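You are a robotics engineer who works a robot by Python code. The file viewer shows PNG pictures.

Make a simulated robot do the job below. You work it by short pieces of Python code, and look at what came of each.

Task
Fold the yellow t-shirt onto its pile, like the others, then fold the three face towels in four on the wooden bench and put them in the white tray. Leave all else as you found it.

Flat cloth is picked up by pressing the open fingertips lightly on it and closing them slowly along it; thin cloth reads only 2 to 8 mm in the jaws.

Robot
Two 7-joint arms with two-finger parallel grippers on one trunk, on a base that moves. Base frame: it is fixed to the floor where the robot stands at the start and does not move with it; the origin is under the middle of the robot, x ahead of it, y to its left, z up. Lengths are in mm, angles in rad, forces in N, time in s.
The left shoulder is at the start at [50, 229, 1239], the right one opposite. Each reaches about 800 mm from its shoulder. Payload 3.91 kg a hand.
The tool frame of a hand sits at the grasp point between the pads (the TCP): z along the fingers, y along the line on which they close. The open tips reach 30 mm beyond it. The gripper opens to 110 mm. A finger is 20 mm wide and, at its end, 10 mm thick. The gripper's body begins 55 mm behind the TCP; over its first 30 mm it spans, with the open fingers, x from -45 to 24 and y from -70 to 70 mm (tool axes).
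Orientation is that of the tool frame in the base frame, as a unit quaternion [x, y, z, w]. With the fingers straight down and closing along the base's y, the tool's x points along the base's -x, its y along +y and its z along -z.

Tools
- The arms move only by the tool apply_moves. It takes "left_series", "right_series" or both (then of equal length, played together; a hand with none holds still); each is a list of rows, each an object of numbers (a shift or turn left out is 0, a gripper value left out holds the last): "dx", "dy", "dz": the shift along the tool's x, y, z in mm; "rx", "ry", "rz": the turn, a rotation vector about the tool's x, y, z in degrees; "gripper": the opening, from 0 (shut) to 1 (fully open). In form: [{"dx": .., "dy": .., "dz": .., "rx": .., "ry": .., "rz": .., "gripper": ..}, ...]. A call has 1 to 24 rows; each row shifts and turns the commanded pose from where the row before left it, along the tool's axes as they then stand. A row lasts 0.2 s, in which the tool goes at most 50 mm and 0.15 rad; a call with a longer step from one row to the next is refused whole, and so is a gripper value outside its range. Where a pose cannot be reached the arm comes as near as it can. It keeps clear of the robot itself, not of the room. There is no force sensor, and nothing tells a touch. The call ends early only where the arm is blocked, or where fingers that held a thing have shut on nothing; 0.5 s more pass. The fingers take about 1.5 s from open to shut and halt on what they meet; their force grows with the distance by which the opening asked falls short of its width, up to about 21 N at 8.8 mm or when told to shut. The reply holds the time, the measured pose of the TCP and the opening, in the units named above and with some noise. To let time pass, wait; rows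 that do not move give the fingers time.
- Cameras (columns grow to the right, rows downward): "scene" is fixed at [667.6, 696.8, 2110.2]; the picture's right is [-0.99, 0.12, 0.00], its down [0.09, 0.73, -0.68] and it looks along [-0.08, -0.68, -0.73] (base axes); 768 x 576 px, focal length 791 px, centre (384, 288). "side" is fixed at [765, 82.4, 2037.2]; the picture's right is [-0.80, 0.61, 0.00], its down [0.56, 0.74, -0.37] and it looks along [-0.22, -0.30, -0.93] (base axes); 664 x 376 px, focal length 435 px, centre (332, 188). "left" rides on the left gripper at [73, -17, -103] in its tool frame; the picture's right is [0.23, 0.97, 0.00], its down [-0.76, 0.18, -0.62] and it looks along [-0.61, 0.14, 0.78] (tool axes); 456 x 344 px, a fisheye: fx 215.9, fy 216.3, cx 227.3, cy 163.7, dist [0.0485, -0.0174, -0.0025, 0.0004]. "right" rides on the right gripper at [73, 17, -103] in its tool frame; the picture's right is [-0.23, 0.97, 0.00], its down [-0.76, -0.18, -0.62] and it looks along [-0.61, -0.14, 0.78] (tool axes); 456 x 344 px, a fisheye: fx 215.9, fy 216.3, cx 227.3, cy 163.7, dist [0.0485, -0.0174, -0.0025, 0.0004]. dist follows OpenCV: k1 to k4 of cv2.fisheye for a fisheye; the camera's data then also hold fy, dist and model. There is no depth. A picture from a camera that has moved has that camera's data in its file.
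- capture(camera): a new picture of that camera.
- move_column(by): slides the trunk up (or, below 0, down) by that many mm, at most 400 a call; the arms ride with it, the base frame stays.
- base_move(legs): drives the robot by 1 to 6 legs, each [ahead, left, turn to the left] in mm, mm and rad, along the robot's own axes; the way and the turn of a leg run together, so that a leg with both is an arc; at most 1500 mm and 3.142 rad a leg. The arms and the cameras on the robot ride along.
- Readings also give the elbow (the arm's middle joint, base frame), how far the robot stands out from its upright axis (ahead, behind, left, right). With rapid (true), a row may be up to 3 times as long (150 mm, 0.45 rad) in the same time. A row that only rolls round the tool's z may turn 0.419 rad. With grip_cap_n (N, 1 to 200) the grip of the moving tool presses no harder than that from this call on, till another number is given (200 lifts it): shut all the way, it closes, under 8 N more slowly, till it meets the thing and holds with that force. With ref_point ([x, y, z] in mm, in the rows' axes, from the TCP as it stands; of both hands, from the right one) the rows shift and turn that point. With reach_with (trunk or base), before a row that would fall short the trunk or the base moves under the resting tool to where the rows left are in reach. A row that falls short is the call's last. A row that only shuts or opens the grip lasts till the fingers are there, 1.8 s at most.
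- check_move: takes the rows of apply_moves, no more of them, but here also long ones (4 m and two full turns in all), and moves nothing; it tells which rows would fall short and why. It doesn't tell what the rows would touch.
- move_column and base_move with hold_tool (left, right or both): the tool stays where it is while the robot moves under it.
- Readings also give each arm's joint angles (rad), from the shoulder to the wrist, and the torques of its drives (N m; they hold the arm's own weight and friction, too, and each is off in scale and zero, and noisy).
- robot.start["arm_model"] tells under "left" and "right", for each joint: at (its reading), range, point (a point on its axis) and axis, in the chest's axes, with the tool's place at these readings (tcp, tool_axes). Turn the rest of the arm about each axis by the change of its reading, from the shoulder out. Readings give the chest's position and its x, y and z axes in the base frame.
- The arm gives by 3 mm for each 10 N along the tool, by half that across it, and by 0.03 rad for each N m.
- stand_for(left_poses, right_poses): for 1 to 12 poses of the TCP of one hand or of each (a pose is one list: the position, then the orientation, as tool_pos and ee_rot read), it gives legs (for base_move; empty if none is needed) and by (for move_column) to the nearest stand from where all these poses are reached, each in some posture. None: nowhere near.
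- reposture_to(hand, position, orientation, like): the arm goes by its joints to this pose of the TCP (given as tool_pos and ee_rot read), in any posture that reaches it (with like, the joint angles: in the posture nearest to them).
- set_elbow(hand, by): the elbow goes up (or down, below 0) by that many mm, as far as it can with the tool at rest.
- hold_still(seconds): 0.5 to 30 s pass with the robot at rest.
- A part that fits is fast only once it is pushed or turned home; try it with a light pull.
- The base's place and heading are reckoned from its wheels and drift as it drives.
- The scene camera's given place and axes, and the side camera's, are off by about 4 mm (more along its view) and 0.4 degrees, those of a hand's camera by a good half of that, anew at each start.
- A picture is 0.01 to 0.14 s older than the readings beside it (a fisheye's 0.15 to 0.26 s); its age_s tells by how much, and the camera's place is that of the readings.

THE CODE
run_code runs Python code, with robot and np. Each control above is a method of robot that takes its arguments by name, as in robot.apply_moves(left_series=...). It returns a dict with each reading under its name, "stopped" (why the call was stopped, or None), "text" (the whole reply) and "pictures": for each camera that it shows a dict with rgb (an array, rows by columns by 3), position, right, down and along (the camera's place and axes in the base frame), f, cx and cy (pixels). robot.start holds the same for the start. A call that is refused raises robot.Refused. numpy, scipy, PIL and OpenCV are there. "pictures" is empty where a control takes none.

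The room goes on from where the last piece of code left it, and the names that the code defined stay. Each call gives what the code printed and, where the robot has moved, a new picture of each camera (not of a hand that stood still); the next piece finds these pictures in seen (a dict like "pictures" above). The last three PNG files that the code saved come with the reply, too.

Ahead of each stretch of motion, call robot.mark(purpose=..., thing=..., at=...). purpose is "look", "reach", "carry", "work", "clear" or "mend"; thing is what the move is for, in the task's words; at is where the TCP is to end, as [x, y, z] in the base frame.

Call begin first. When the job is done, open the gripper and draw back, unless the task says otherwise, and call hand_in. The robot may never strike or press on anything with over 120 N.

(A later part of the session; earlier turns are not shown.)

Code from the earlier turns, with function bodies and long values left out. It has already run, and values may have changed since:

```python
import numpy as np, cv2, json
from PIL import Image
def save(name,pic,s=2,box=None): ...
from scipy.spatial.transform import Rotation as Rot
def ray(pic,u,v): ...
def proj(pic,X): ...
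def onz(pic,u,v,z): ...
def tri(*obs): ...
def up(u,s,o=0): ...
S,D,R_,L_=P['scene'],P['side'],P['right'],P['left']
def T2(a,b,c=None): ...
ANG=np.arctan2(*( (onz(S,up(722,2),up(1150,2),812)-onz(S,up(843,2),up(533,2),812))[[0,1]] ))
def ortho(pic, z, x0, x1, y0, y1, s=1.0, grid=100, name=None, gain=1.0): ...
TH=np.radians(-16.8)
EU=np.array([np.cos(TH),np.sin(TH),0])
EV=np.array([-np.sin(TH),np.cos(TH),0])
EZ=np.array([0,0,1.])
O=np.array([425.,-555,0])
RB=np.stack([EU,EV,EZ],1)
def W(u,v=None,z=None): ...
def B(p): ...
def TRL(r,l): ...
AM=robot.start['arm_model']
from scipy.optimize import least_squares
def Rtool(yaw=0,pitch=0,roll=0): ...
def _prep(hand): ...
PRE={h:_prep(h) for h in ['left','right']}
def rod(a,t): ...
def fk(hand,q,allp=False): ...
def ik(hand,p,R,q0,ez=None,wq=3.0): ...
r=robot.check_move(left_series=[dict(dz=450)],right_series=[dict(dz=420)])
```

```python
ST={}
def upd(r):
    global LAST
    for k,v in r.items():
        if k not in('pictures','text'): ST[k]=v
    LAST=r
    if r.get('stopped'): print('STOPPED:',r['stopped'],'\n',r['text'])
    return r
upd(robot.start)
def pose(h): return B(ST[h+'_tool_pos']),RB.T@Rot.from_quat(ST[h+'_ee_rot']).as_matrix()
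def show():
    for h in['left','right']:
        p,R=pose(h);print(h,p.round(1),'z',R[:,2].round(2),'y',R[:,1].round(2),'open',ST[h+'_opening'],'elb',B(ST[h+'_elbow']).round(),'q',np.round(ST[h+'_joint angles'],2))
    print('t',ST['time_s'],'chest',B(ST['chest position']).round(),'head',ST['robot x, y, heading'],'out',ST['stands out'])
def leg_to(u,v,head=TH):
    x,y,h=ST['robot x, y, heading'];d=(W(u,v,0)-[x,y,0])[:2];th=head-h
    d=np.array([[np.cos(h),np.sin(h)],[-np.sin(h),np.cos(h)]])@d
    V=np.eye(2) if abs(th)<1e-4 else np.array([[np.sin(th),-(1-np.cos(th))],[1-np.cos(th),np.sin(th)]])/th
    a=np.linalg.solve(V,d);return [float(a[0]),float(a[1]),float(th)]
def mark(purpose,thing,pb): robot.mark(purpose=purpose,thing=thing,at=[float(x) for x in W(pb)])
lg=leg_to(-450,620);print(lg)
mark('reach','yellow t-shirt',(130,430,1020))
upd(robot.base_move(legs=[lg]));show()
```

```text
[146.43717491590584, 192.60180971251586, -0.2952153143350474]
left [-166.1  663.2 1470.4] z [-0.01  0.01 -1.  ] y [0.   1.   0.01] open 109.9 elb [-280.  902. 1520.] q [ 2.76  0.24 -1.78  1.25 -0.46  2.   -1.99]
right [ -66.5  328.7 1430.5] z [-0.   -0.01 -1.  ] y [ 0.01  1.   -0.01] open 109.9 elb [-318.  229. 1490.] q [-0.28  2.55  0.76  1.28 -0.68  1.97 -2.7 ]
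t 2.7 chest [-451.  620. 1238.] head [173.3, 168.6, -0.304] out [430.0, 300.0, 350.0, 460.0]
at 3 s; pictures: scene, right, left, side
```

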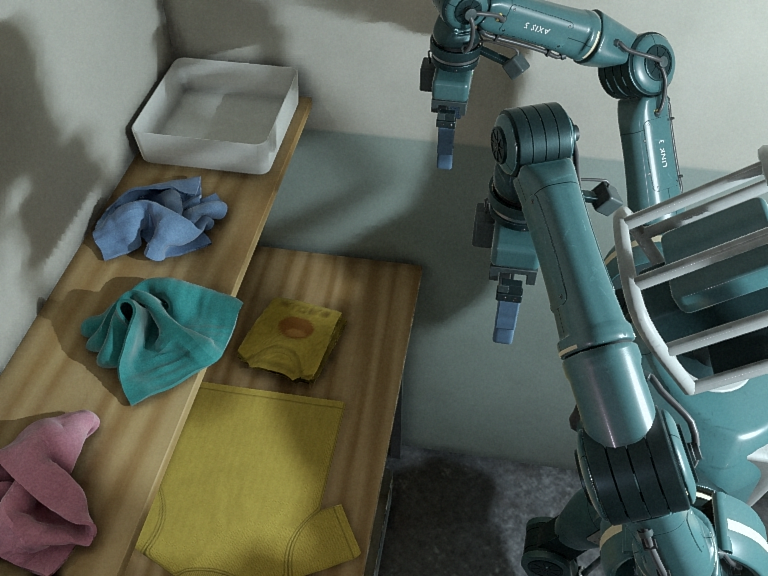

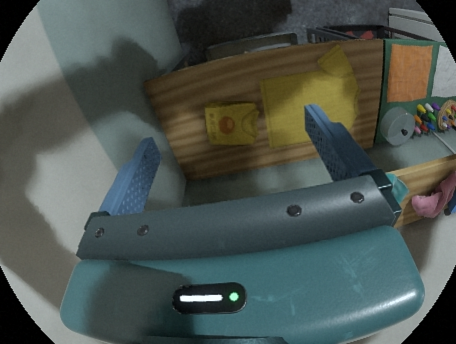

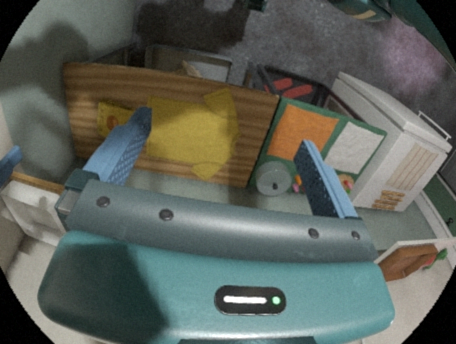

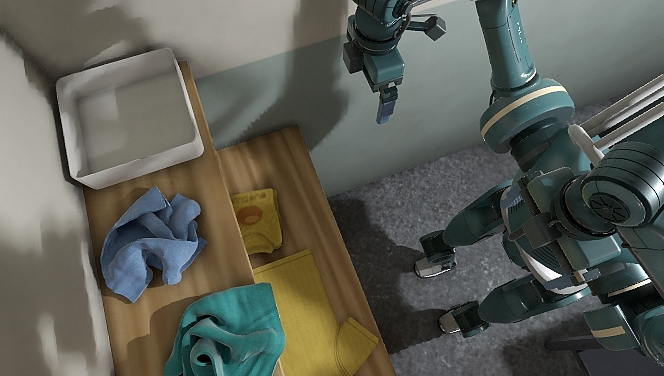

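```python
P1={k:v for k,v in seen.items()}
def chestRt():
    return B(ST['chest position']),RB.T@np.array(ST['chest axes']).T
print(ST['chest axes'])
def ikb(h,pb,Rb,q0,ez=None,wq=0.1,chest=None):
    c,Rc=chestRt()
    if chest is not None: c=np.array(chest,float)
    q,e,er=ik(h,Rc.T@(np.array(pb,float)-c),Rc.T@Rb,np.array(q0,float),None if ez is None else ez-c[2],wq)
    return q,e,er
def fkb(h,q,chest=None):
    c,Rc=chestRt()
    if chest is not None: c=np.array(chest,float)
    t,Rt,pts,axs=fk(h,q,True);return Rc@t+c,Rc@Rt,pts@Rc.T+c,axs@Rc.T
qn=np.array([0.8,0.7,-1.1,1.9,1.0,-1.6,1.1])
tg={'left':((-70,700,1010),Rtool(0,10)),'right':((-70,430,1010),Rtool(90,0))}
for h in tg:
  for yaw in ([0] if h=='left' else [90,-90]):
   for q00 in [qn,qn+[0,0,0,0,-np.pi,3.2,-np.pi]]:
    q,e,er=ikb(h,tg[h][0],Rtool(yaw,0),q00,ez=1120)
    print(h,yaw,q.round(2),round(e,2),fkb(h,q)[2][3].round())
    q0=np.array(ST[h+'_joint angles'])
    print([tuple(fkb(h,q0+(q-q0)*s)[0].round().astype(int).tolist()) for s in np.linspace(0,1,7)])
print(proj(P1['scene'],P1['right']['position']),proj(P1['side'],P1['right']['position']))
X,e=tri((P1['scene'],515,65),(P1['side'],436,27));p,R=pose('right');print(R.T@(B(X)-p),e)
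X,e=tri((P1['scene'],445,166),(P1['side'],382,122));print(R.T@(B(X)-p),e)
save('a.png',P1['scene'],4,(400,0,700,200));save('b.png',P1['side'],5,(320,0,520,150))
```

```text
[[0.9549, -0.297, -0.0002], [0.297, 0.9549, -0.0003], [0.0003, 0.0002, 1.0]]
left 0 [ 1.11  0.51 -1.18  2.    1.25 -1.86  1.38] 0.0 [-144.  980. 1120.]
[(-166, 664, 1470), (-152, 543, 1441), (-106, 478, 1469), (5, 479, 1447), (91, 525, 1310), (60, 600, 1124), (-70, 700, 1010)]
left 0 [ 1.11  0.51 -1.18  2.   -1.89  1.86 -1.76] 0.0 [-144.  980. 1120.]
[(-166, 664, 1470), (-105, 675, 1391), (-66, 685, 1307), (-45, 691, 1222), (-40, 694, 1143), (-50, 696, 1071), (-70, 700, 1010)]
right 90 [ 0.97  0.81 -1.    2.1   1.27 -1.86 -0.44] 0.0 [-211.  177. 1120.]
[(-66, 328, 1430), (-17, 297, 1434), (31, 218, 1454), (79, 121, 1381), (115, 143, 1205), (70, 304, 1052), (-70, 430, 1010)]
right 90 [ 2.21  0.48 -2.55  2.29 -1.71  0.78 -2.98] 44.73 [-170.  255. 1392.]
[(-66, 328, 1430), (-104, 149, 1361), (-102, 105, 1207), (-47, 217, 1084), (-25, 390, 1038), (-67, 493, 1010), (-101, 451, 986)]
right -90 [ 0.97  0.81 -1.    2.1   1.27 -1.86  2.7 ] 0.0 [-211.  177. 1120.]
[(-66, 328, 1430), (-17, 297, 1434), (31, 218, 1454), (79, 121, 1381), (115, 143, 1205), (70, 304, 1052), (-70, 430, 1010)]
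right -90 [ 0.97  0.81 -1.    2.1  -1.87  1.86 -0.44] 0.0 [-211.  177. 1120.]
[(-66, 328, 1430), (-101, 189, 1375), (-131, 115, 1272), (-133, 118, 1154), (-109, 189, 1061), (-79, 302, 1014), (-70, 430, 1010)]
[509.20499779  81.5626086 ] [426.38720395  37.71217624]
[  77.01145691   26.18977093 -132.28447151] [0.5, 0.5]
[-1.48082642 66.53220407 11.88372729] [2.4, 2.4]
at 3 s; pictures: a.png, b.png
```

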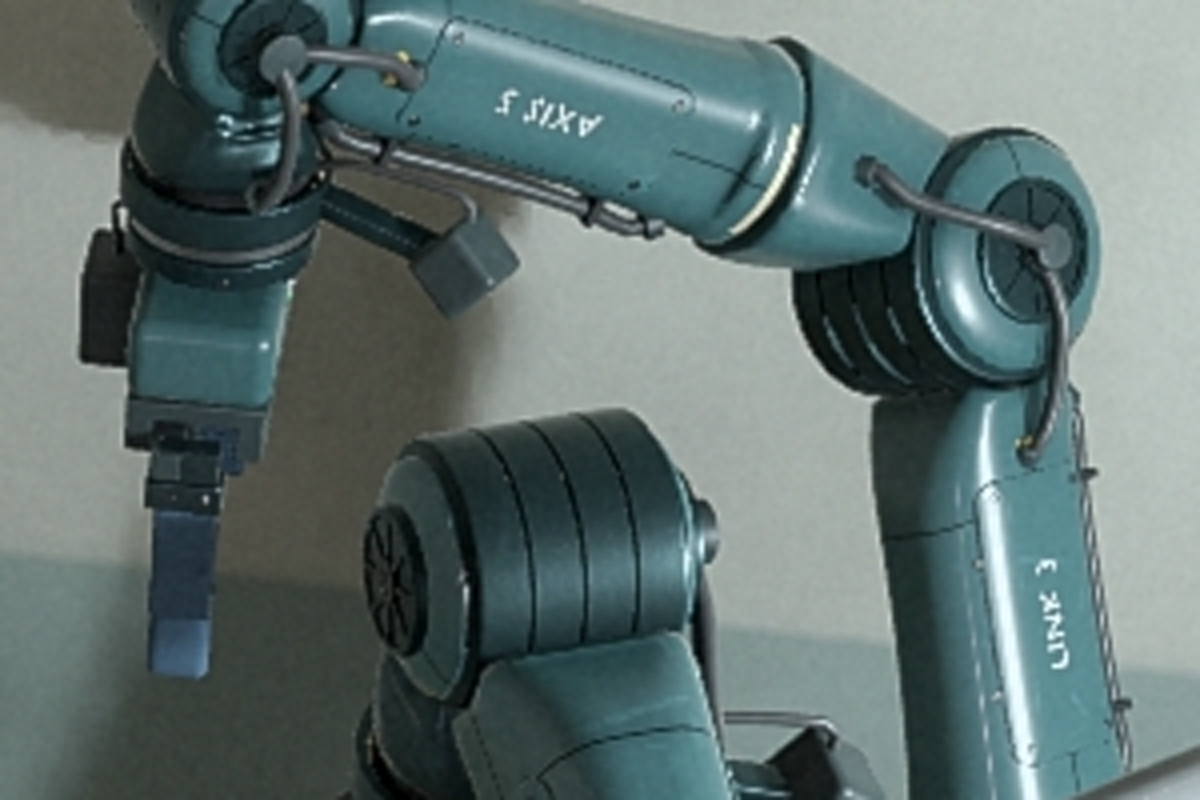

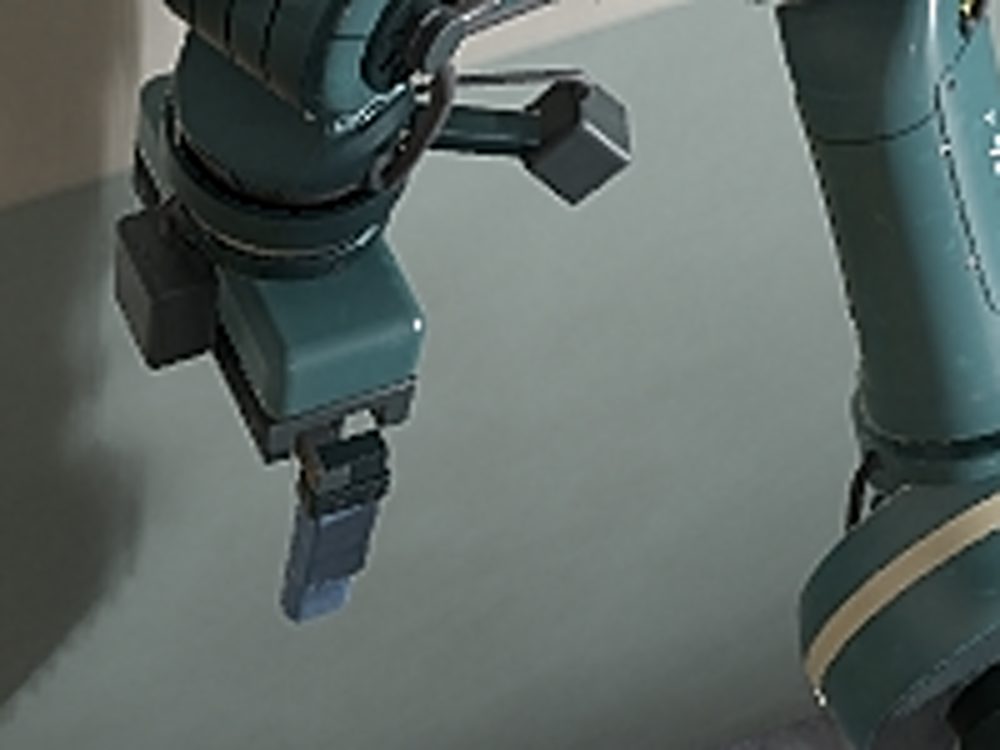

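```python
print([B(onz(S,up(a,2),up(b,2),0)).round() for a,b in [(810,893),(1120,935),(1395,978)]])
print([B(onz(D,up(a,2),up(b,2),0)).round() for a,b in [(662,395),(800,345),(890,315)]])
print([B(onz(R_,up(a,3),up(b,3),0)).round() for a,b in [(568,100),(570,20)]])
def orthoB(pic,z,u0=-50,u1=550,v0=-50,v1=950,s=1.4,grid=50,name=None,gain=1.3,pts=None):
    us=np.arange(u1,u0,-1/s);vs=np.arange(v1,v0,-1/s)
    V,U=np.meshgrid(vs,us)
    uv=proj(pic,W(np.stack([U,V,np.full_like(U,z)],-1))).astype(np.float32)
    im=cv2.remap(pic['rgb'],uv[...,0],uv[...,1],cv2.INTER_CUBIC)
    im=np.clip(im*float(gain),0,255).astype(np.uint8)
    if grid:
        for x in np.arange(np.ceil(u0/grid)*grid,u1,grid):
            r=int(round((u1-x)*s));cv2.putText(im,str(int(x)),(2,r+4),0,0.42,(255,255,255),1)
            for y in np.arange(np.ceil(v0/grid)*grid,v1,grid):
                c=int(round((v1-y)*s));cv2.drawMarker(im,(c,r),(255,255,255),cv2.MARKER_CROSS,5,1)
        for y in np.arange(np.ceil(v0/grid)*grid,v1,grid):
            c=int(round((v1-y)*s));cv2.putText(im,str(int(y)),(c-12,12),0,0.42,(255,255,255),1)
    for p in (pts if pts is not None else []):
        cv2.circle(im,(int(round((v1-p[1])*s)),int(round((u1-p[0])*s))),4,(255,0,0),1)
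    if name: Image.fromarray(im).save(name)
    return im
orthoB(P1['scene'],803,name='a.png');orthoB(P1['right'],803,name='b.png');orthoB(P1['left'],803,name='c.png');
```

```text
[array([ 26., -20.,   0.]), array([-444.,  -26.,    0.]), array([-845.,  -22.,    0.])]
[array([-120.,  -10.,   -0.]), array([-498.,  -14.,    0.]), array([-751.,  -11.,    0.])]
[array([-63., -16.,   0.]), array([-246.,  -14.,    0.])]
at 3 s; pictures: a.png, b.png, c.png
```

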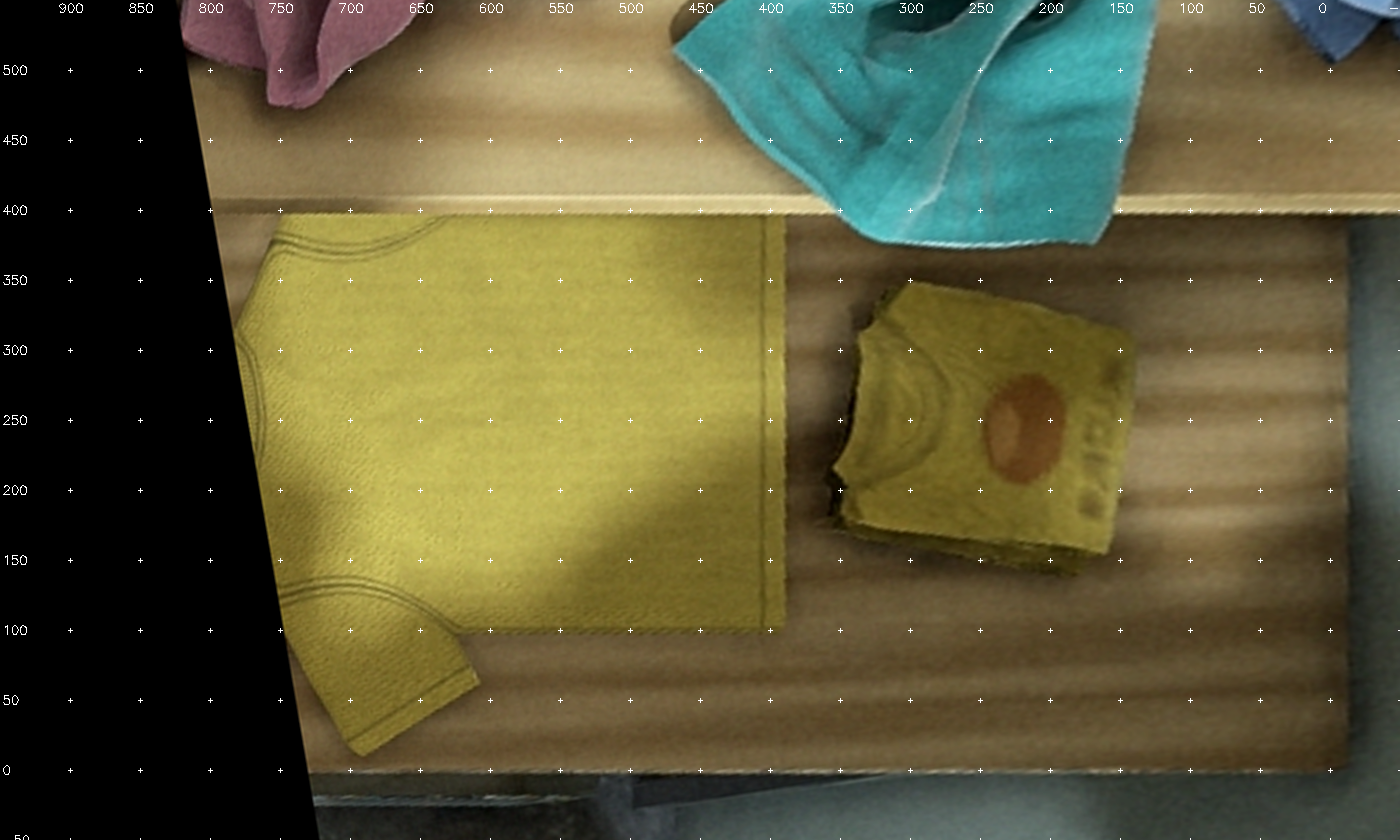

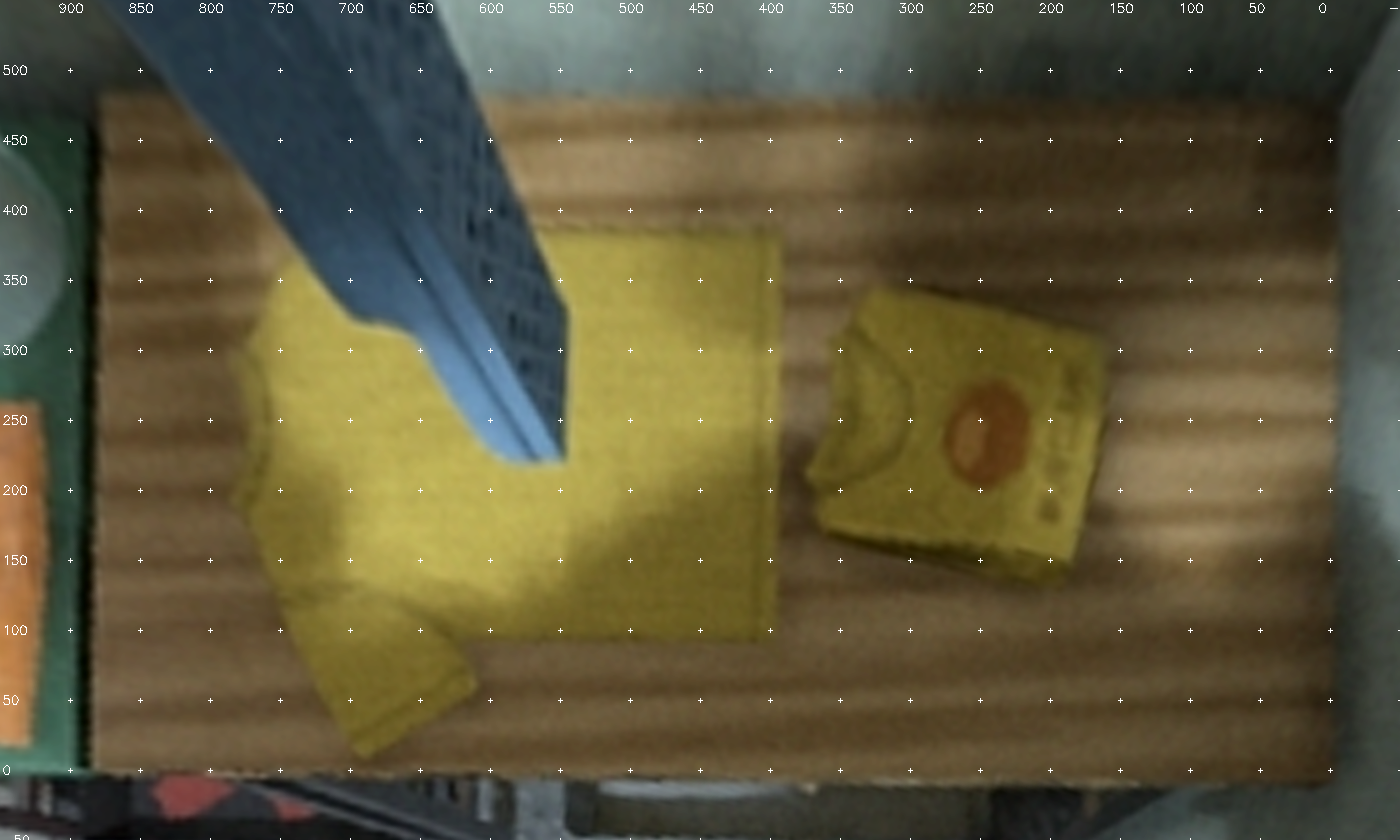

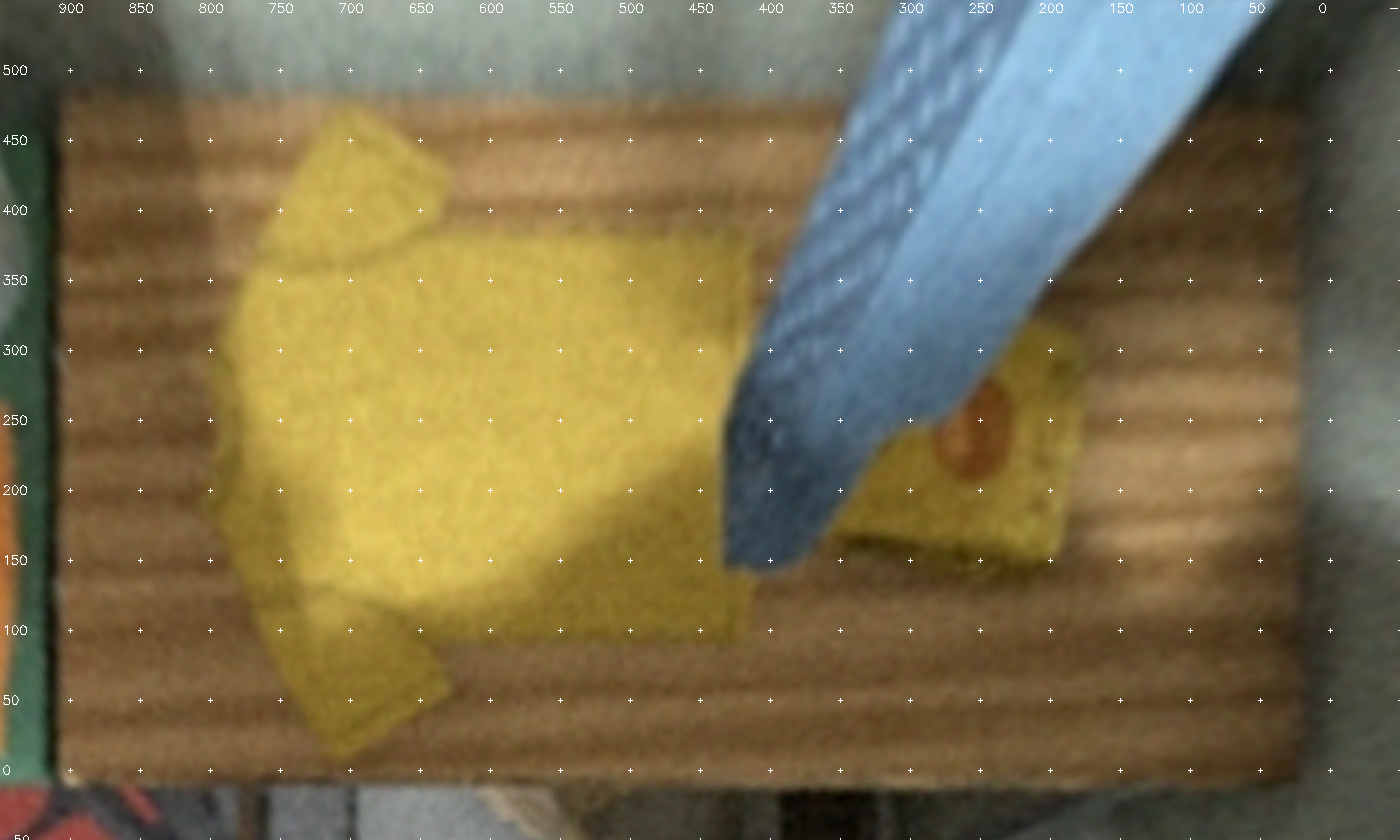

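```python
def quatW(Rb): return [float(x) for x in Rot.from_matrix(RB@Rb).as_quat()]
def repost(h,pb,Rb,q):
    return upd(robot.reposture_to(hand=h,position=[float(x) for x in W(pb)],orientation=quatW(Rb),like=[float(x) for x in q]))
pb,Rb=(-40,410,945),Rtool(90,0)
q,e,er=ikb('right',pb,Rb,qn,ez=1090);print(q.round(2),e)
mark('reach','yellow t-shirt',pb)
r=repost('right',pb,Rb,q);show()
```

```text
[ 0.82  0.79 -0.98  1.94  1.1  -1.75 -0.63] 6.154883161681747e-05
left [-166.2  663.  1470.4] z [-0.01  0.01 -1.  ] y [0.   1.   0.01] open 109.9 elb [-280.  902. 1520.] q [ 2.76  0.24 -1.78  1.25 -0.47  2.   -1.99]
right [-39.2 409.4 944.7] z [-0.    0.01 -1.  ] y [-1. -0.  0.] open 109.9 elb [-229.  180. 1091.] q [ 0.82  0.79 -0.98  1.94  1.11 -1.74 -0.63]
t 10.5 chest [-451.  620. 1238.] head [173.5, 168.7, -0.304] out [490.0, 300.0, 350.0, 510.0]
at 11 s; pictures: scene, right, side
```

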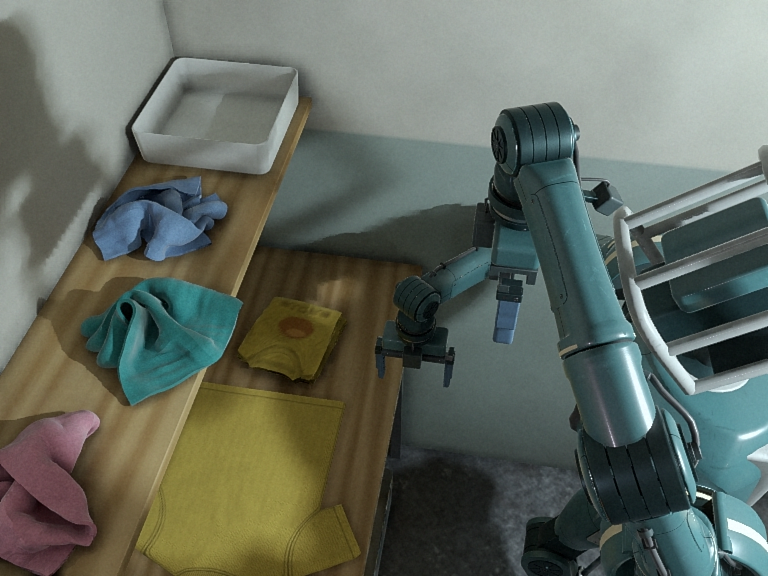

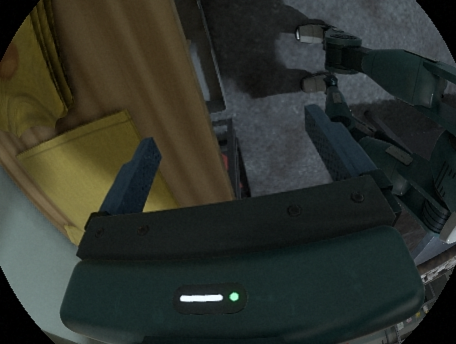

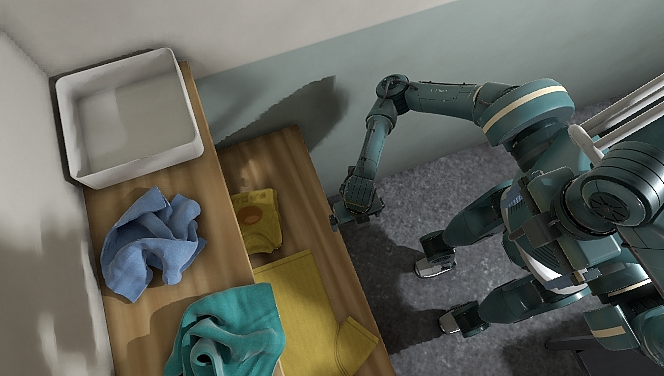

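```python
P2=dict(seen)
pb,Rb=(0,675,960),Rtool(0,30)
q,e,er=ikb('left',pb,Rb,qn,ez=1080);print(q.round(2),e)
mark('reach','yellow t-shirt',pb)
r=repost('left',pb,Rb,q);show()
```

```text
[ 0.97  0.46 -1.3   1.98  0.55 -1.65  1.34] 2.1760008432771156e-05
left [-6.000e-01  6.748e+02  9.596e+02] z [ 0.5   0.   -0.86] y [-0.  1.  0.] open 109.9 elb [-163.  963. 1072.] q [ 0.94  0.45 -1.27  1.98  0.52 -1.66  1.32]
right [-40.1 410.  945.1] z [ 0. -0. -1.] y [-1.  0. -0.] open 109.9 elb [-229.  181. 1089.] q [ 0.82  0.79 -0.97  1.94  1.1  -1.76 -0.63]
t 15.7 chest [-451.  620. 1238.] head [173.5, 168.7, -0.304] out [480.0, 300.0, 410.0, 510.0]
at 16 s; pictures: scene, left, side
```

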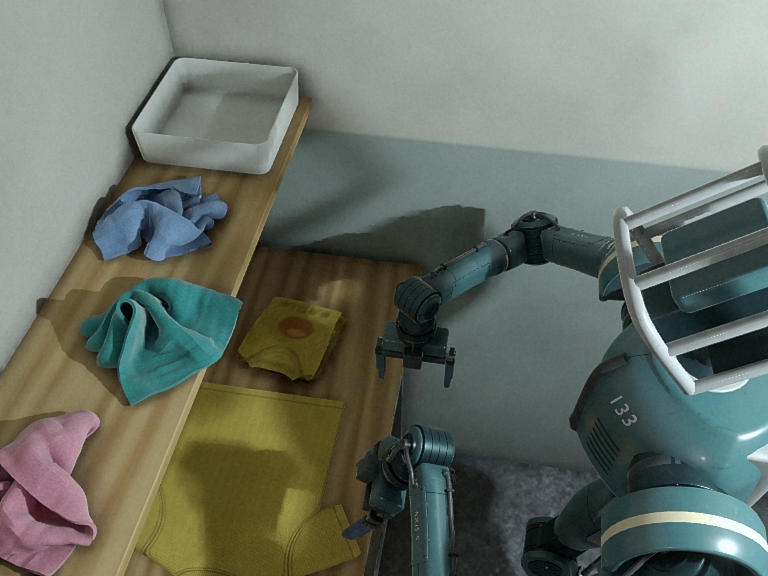

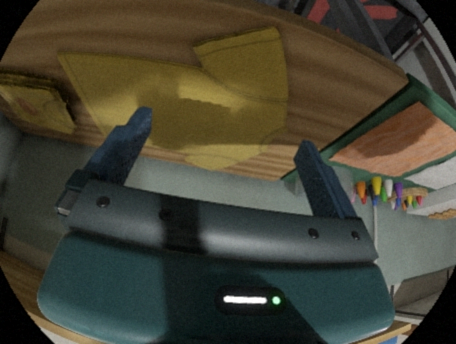

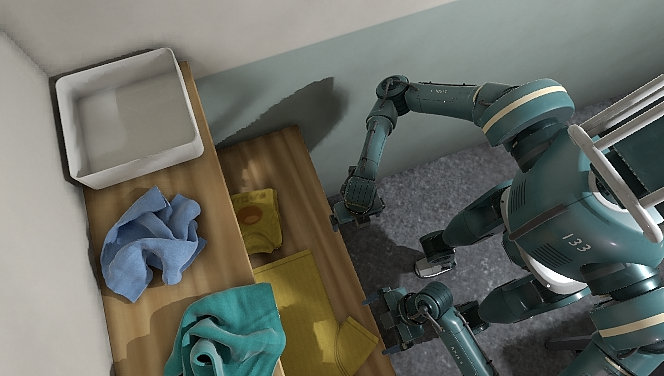

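```python
P3=dict(seen)
def cap(c,n=1):
    ps=[robot.capture(camera=c)['pictures'][c] for _ in range(n)]
    p=dict(ps[-1]);p['rgb']=np.mean([x['rgb'] for x in ps],0).round().astype(np.uint8)
    for k in ['position','right','down','along']: p[k]=np.mean([x[k] for x in ps],0)
    return p
SA=cap('scene',4);DA=cap('side',4)
X,e=tri((SA,573,422),(DA,503,212));print('chest front',B(X),e)
save('a.png',SA,4,(500,300,768,576));save('b.png',DA,4,(400,130,664,376))
orthoB(P3['left'],803,name='c.png');
print(robot.capture(camera='side')['text'])
```

```text
chest front [-311.2720365   559.40831178 1108.4       ] [17.5, 17.5]
taken
at 16 s; pictures: a.png, b.png, c.png
```

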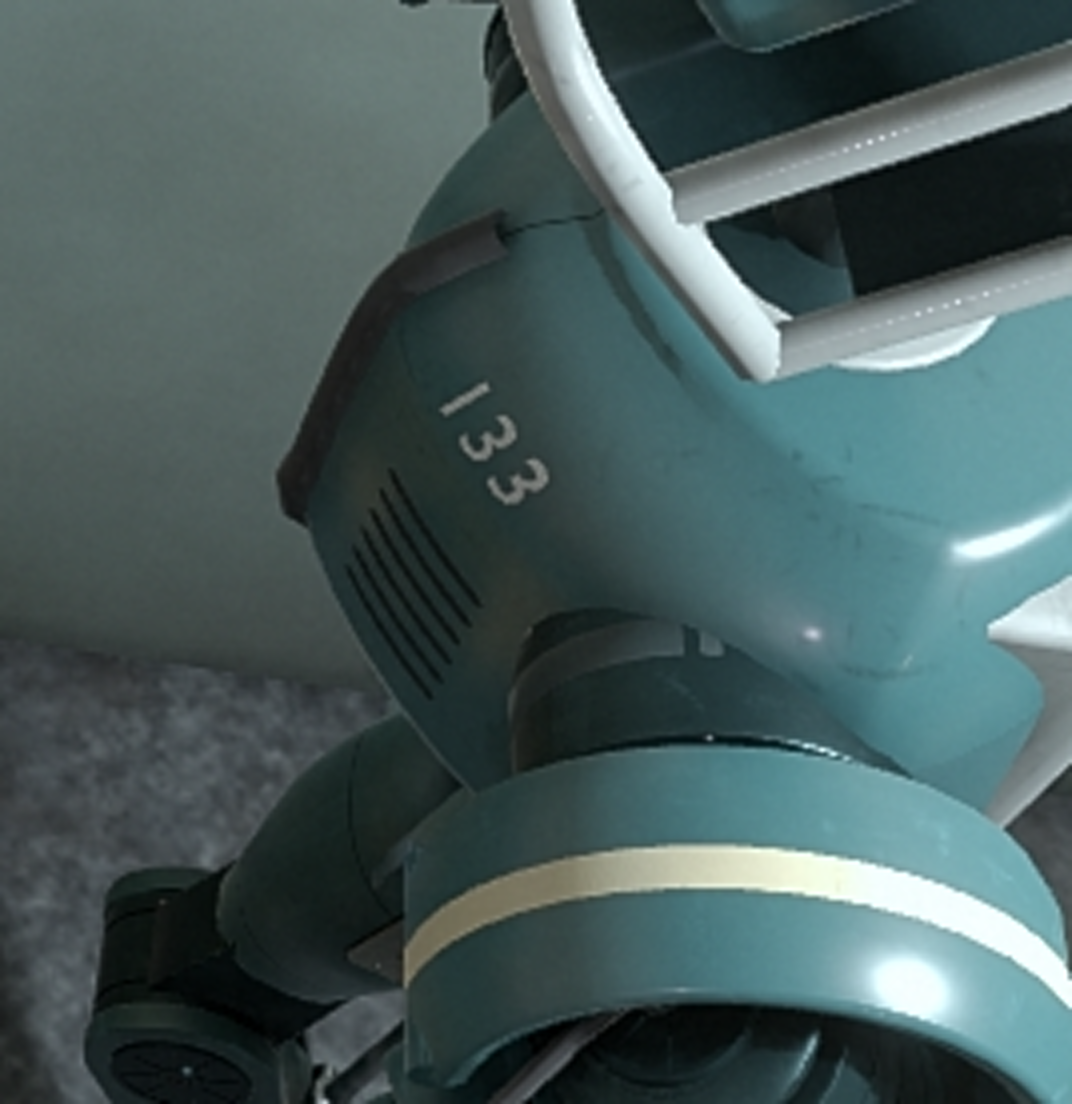

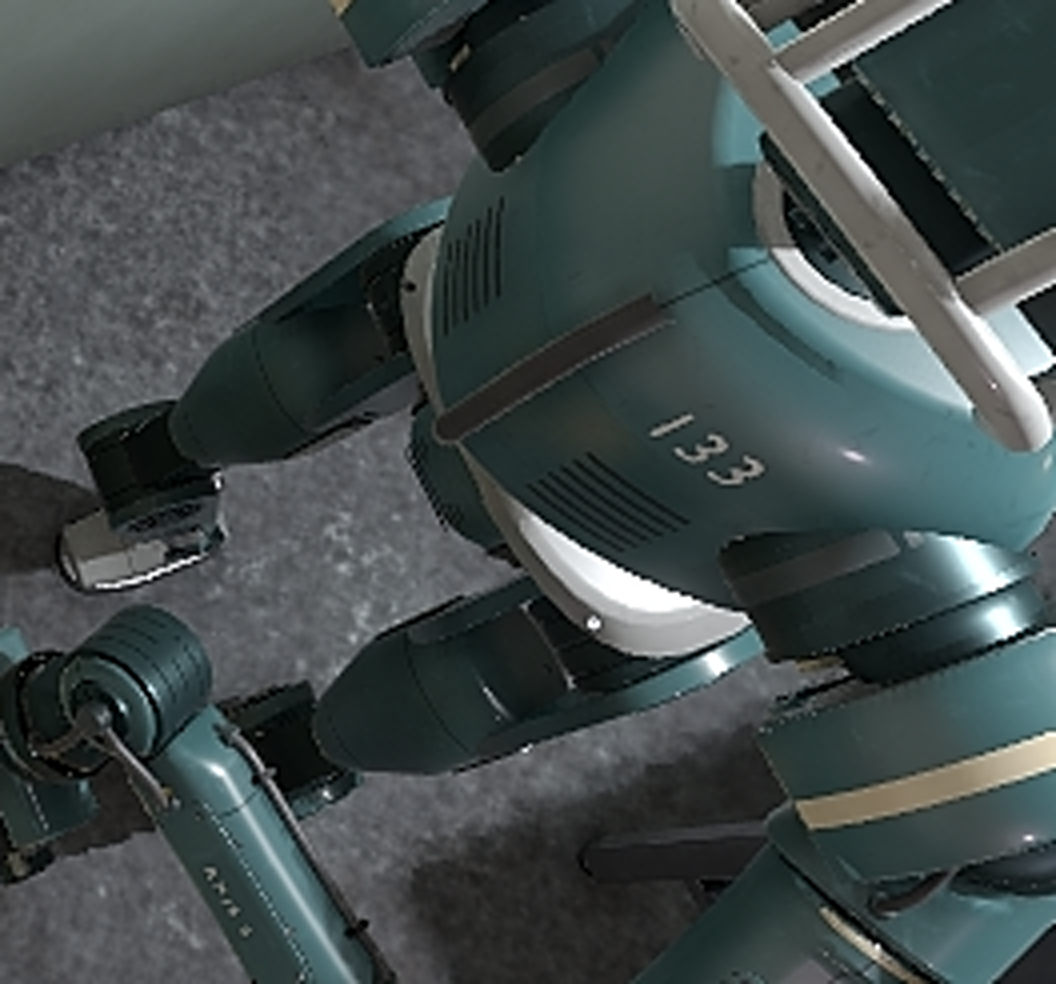

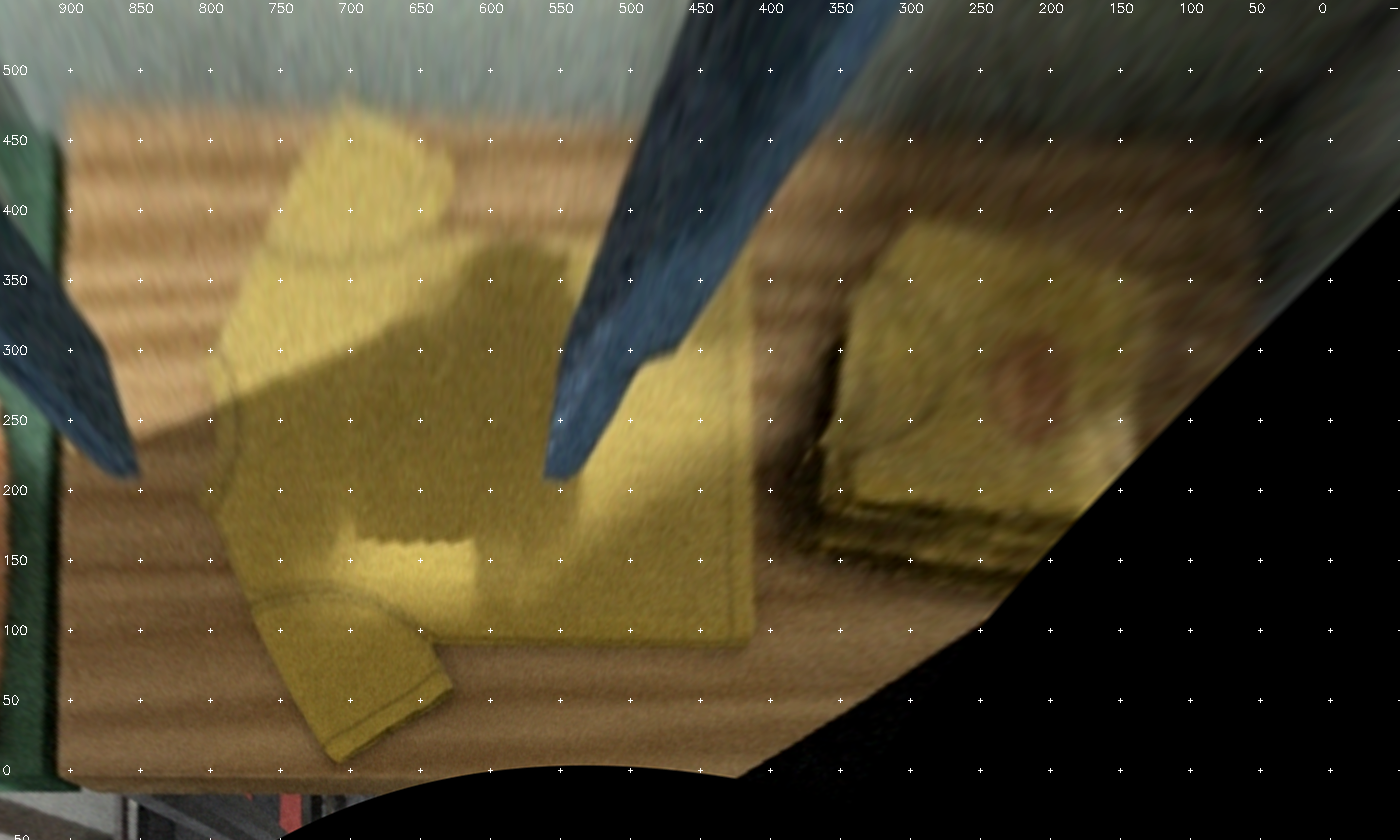

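```python
X,e=tri((SA,524,525),(DA,421,238));print('knee',B(X),e)
lg=leg_to(-235,620);print(lg)
mark('reach','yellow t-shirt',(215,675,960))
upd(robot.base_move(legs=[lg]));show()
P4={c:cap(c,3) for c in['left','right','scene','side']}
orthoB(P4['left'],803,name='a.png');orthoB(P4['right'],803,name='b.png',gain=1.8);
```

```text
knee [-301.26167529  433.52903363  502.4       ] [6.7, 6.7]
[214.9367322386697, 1.0383980106002186, 0.010784685664952609]
STOPPED: stopped in leg 1: the robot was blocked (the scanner: something stands in the base's way); the commanded pose is now the measured one 
 time_s: 21.7
left_tool_pos: [796.9, 42.7, 960.1]
left_ee_rot: [0.138, 0.956, -0.037, 0.256]
left_opening: 109.9
left_joint angles: [0.937, 0.449, -1.271, 1.979, 0.527, -1.663, 1.314]
left_joint torques: [11.09, -0.59, 5.58, 3.1, -0.44, 0.15, 0.04]
left_elbow: [721.0, 365.0, 1073.1]
right_tool_pos: [684.0, -200.8, 945.3]
right_ee_rot: [-0.6, 0.8, -0.001, 0.0]
right_opening: 109.9
right_joint angles: [0.817, 0.787, -0.972, 1.941, 1.096, -1.758, -0.63]
right_joint torques: [10.41, 3.38, 4.66, 2.85, 0.04, -0.01, 0.05]
right_elbow: [437.8, -368.1, 1089.2]
trunk travel left (down, up): [-458.0, 45.0]
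robot x, y, heading: [347.4, 114.1, -0.291]
stands out: [480.0, 300.0, 410.0, 510.0]
chest position: [347.8, 115.2, 1238.2]
chest axes: [[0.9577, -0.2877, 0.0], [0.2877, 0.9577, 0.0], [0.0, 0.0, 1.0]]
stopped in leg 1: the robot was blocked (the scanner: something stands in the base's way); the commanded pose is now the measured one
left [183.3 679.7 960.1] z [ 0.5   0.   -0.87] y [-0.01  1.   -0.  ] open 109.9 elb [  17.  966. 1073.] q [ 0.94  0.45 -1.27  1.98  0.53 -1.66  1.31]
right [145.6 413.9 945.3] z [ 0. -0. -1.] y [-1.   -0.01 -0.  ] open 109.9 elb [ -42.  183. 1089.] q [ 0.82  0.79 -0.97  1.94  1.1  -1.76 -0.63]
t 21.7 chest [-268.  619. 1238.] head [347.4, 114.1, -0.291] out [480.0, 300.0, 410.0, 510.0]
at 22 s; pictures: scene, right, left, side, a.png, b.png
```

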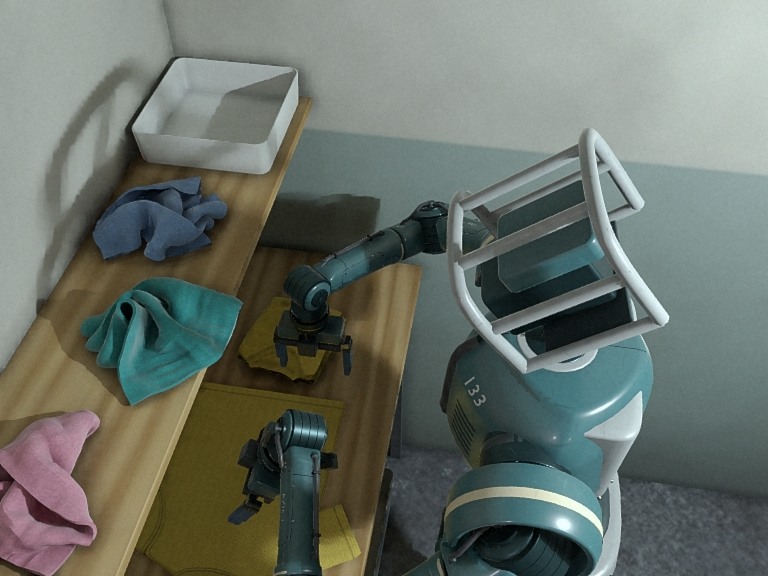

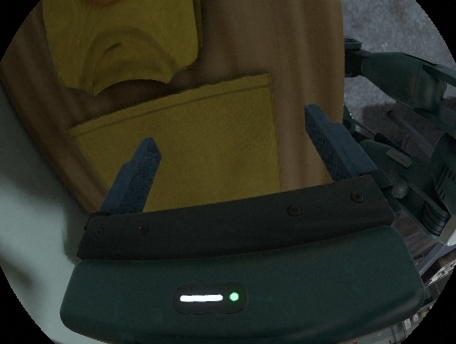

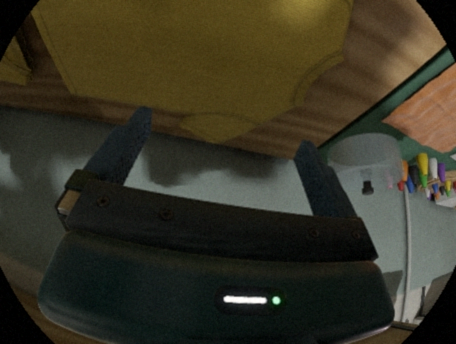

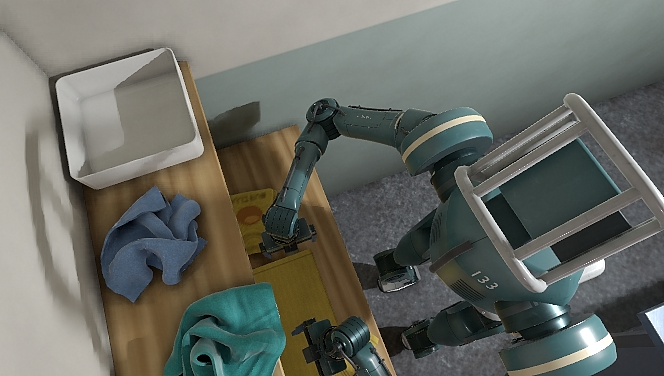

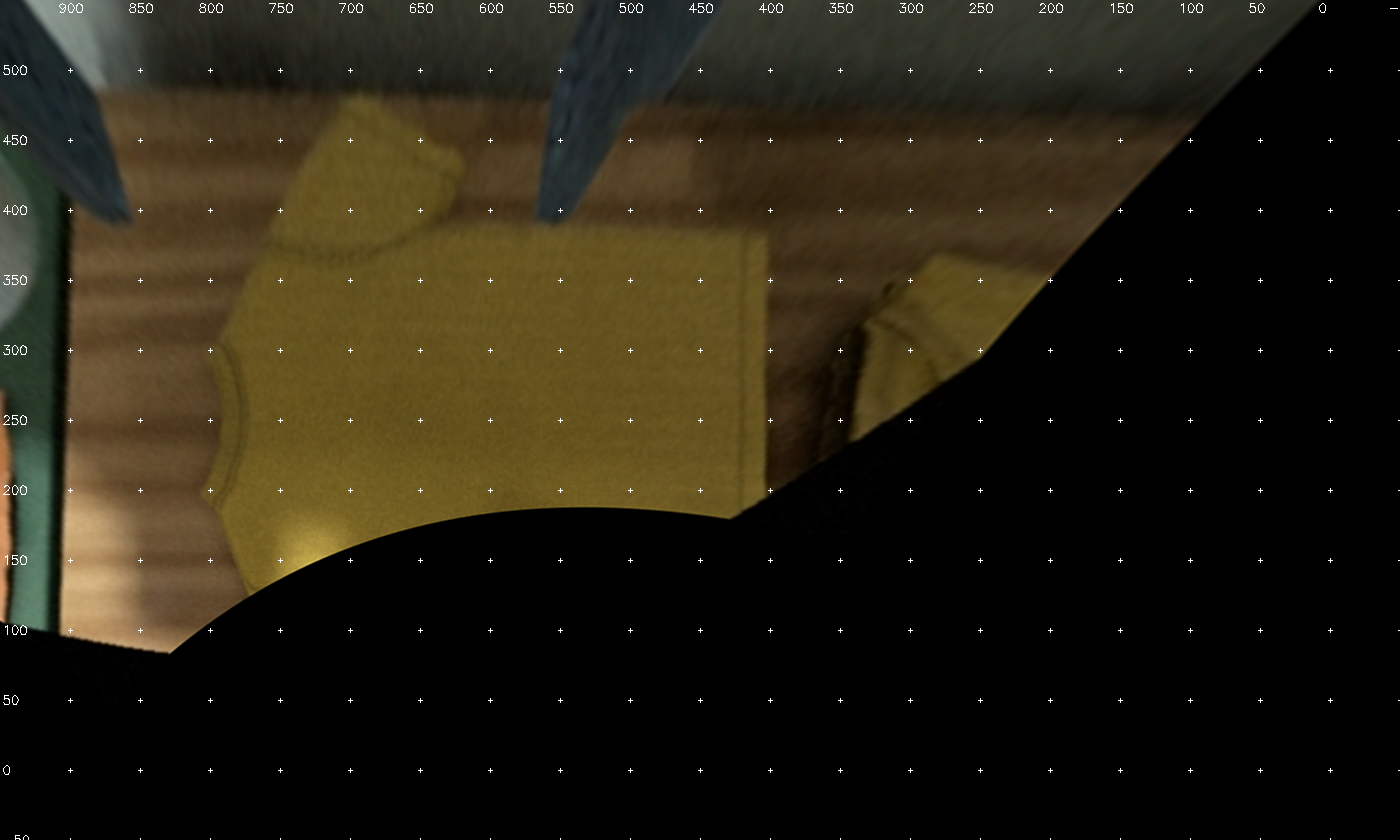

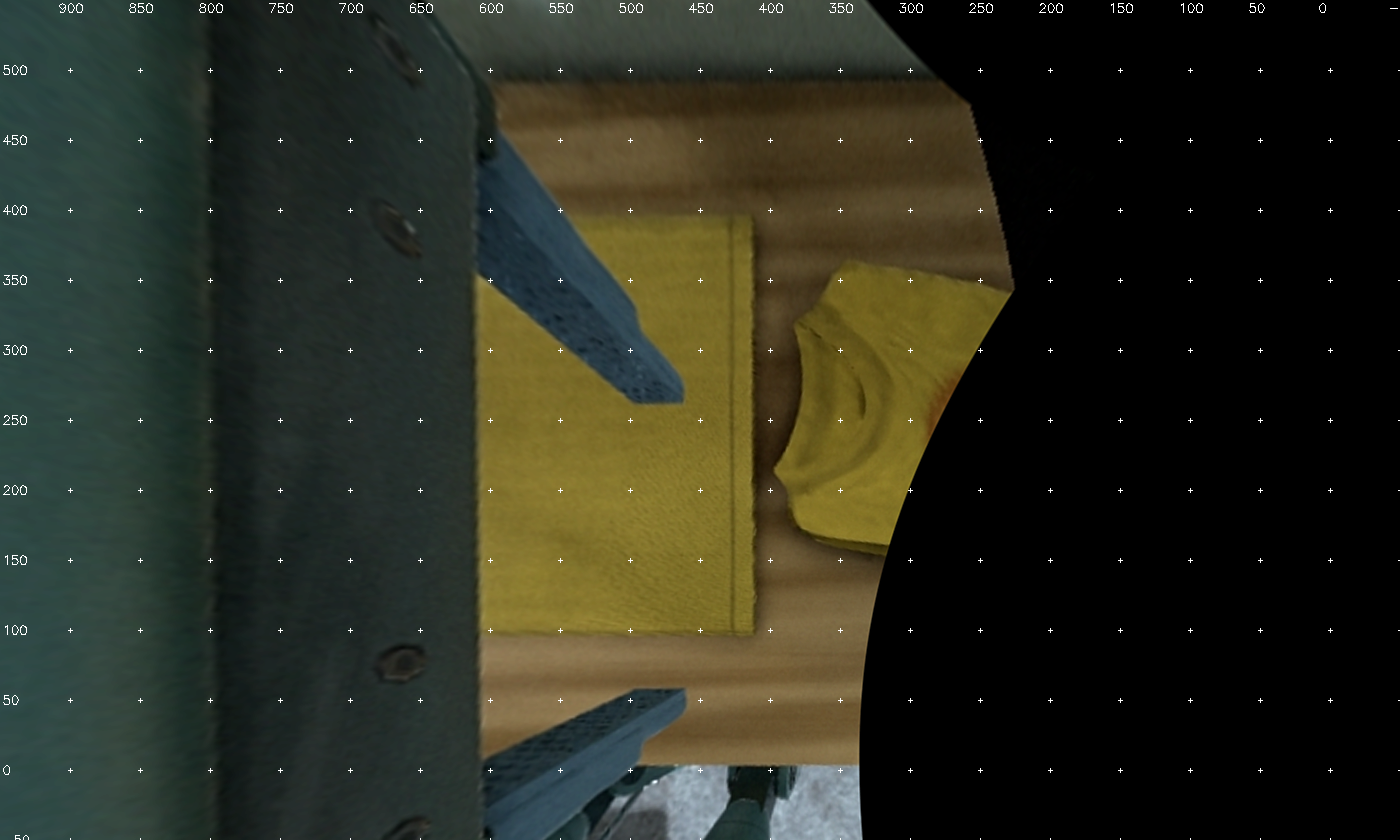

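```python
def crop(pic,c,r=20,s=10,gain=1.5,marks=None):
    x,y=int(round(c[0])),int(round(c[1]))
    im=cv2.copyMakeBorder(pic['rgb'],100,100,100,100,0)[y+100-r:y+100+r,x+100-r:x+100+r]
    im=np.clip(cv2.resize(im,None,fx=s,fy=s,interpolation=cv2.INTER_CUBIC)*float(gain),0,255).astype(np.uint8)
    for m in (marks if marks is not None else []):
        cv2.circle(im,(int(round((m[0]-x+r+.5)*s-.5)),int(round((m[1]-y+r+.5)*s-.5))),3,(255,0,0),-1)
    return im
def tips(h,st=None):
    st=st or ST
    p=np.array(st[h+'_tool_pos']);R=Rot.from_quat(st[h+'_ee_rot']).as_matrix();w=st[h+'_opening']/2
    return np.array([p+R@[sx*10,sy*(w+t),30] for sy in(-1,1) for sx in(-1,1) for t in (0,10)])
rows=[]
for c,r_,s_ in[('scene',55,6),('side',33,10)]:
    rows.append(np.hstack([crop(P4[c],proj(P4[c],tips(h)).mean(0),r_,s_,1.8,proj(P4[c],tips(h))) for h in['left','right']]))
Image.fromarray(np.vstack(rows)).save('a.png')
Image.fromarray(np.hstack([crop(P4[h],proj(P4[h],tips(h)).mean(0),115,3,2,proj(P4[h],tips(h))) for h in['left','right']])).save('b.png')
print({c:{h:proj(P4[c],tips(h)).mean(0).round(1) for h in['left','right']} for c in['scene','side']})
```

```text
{'scene': {'left': array([246.8, 493.3]), 'right': array([316.2, 374.3])}, 'side': {'left': array([305.3, 359.2]), 'right': array([291.1, 249.4])}}
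at 22 s; pictures: a.png, b.png
```

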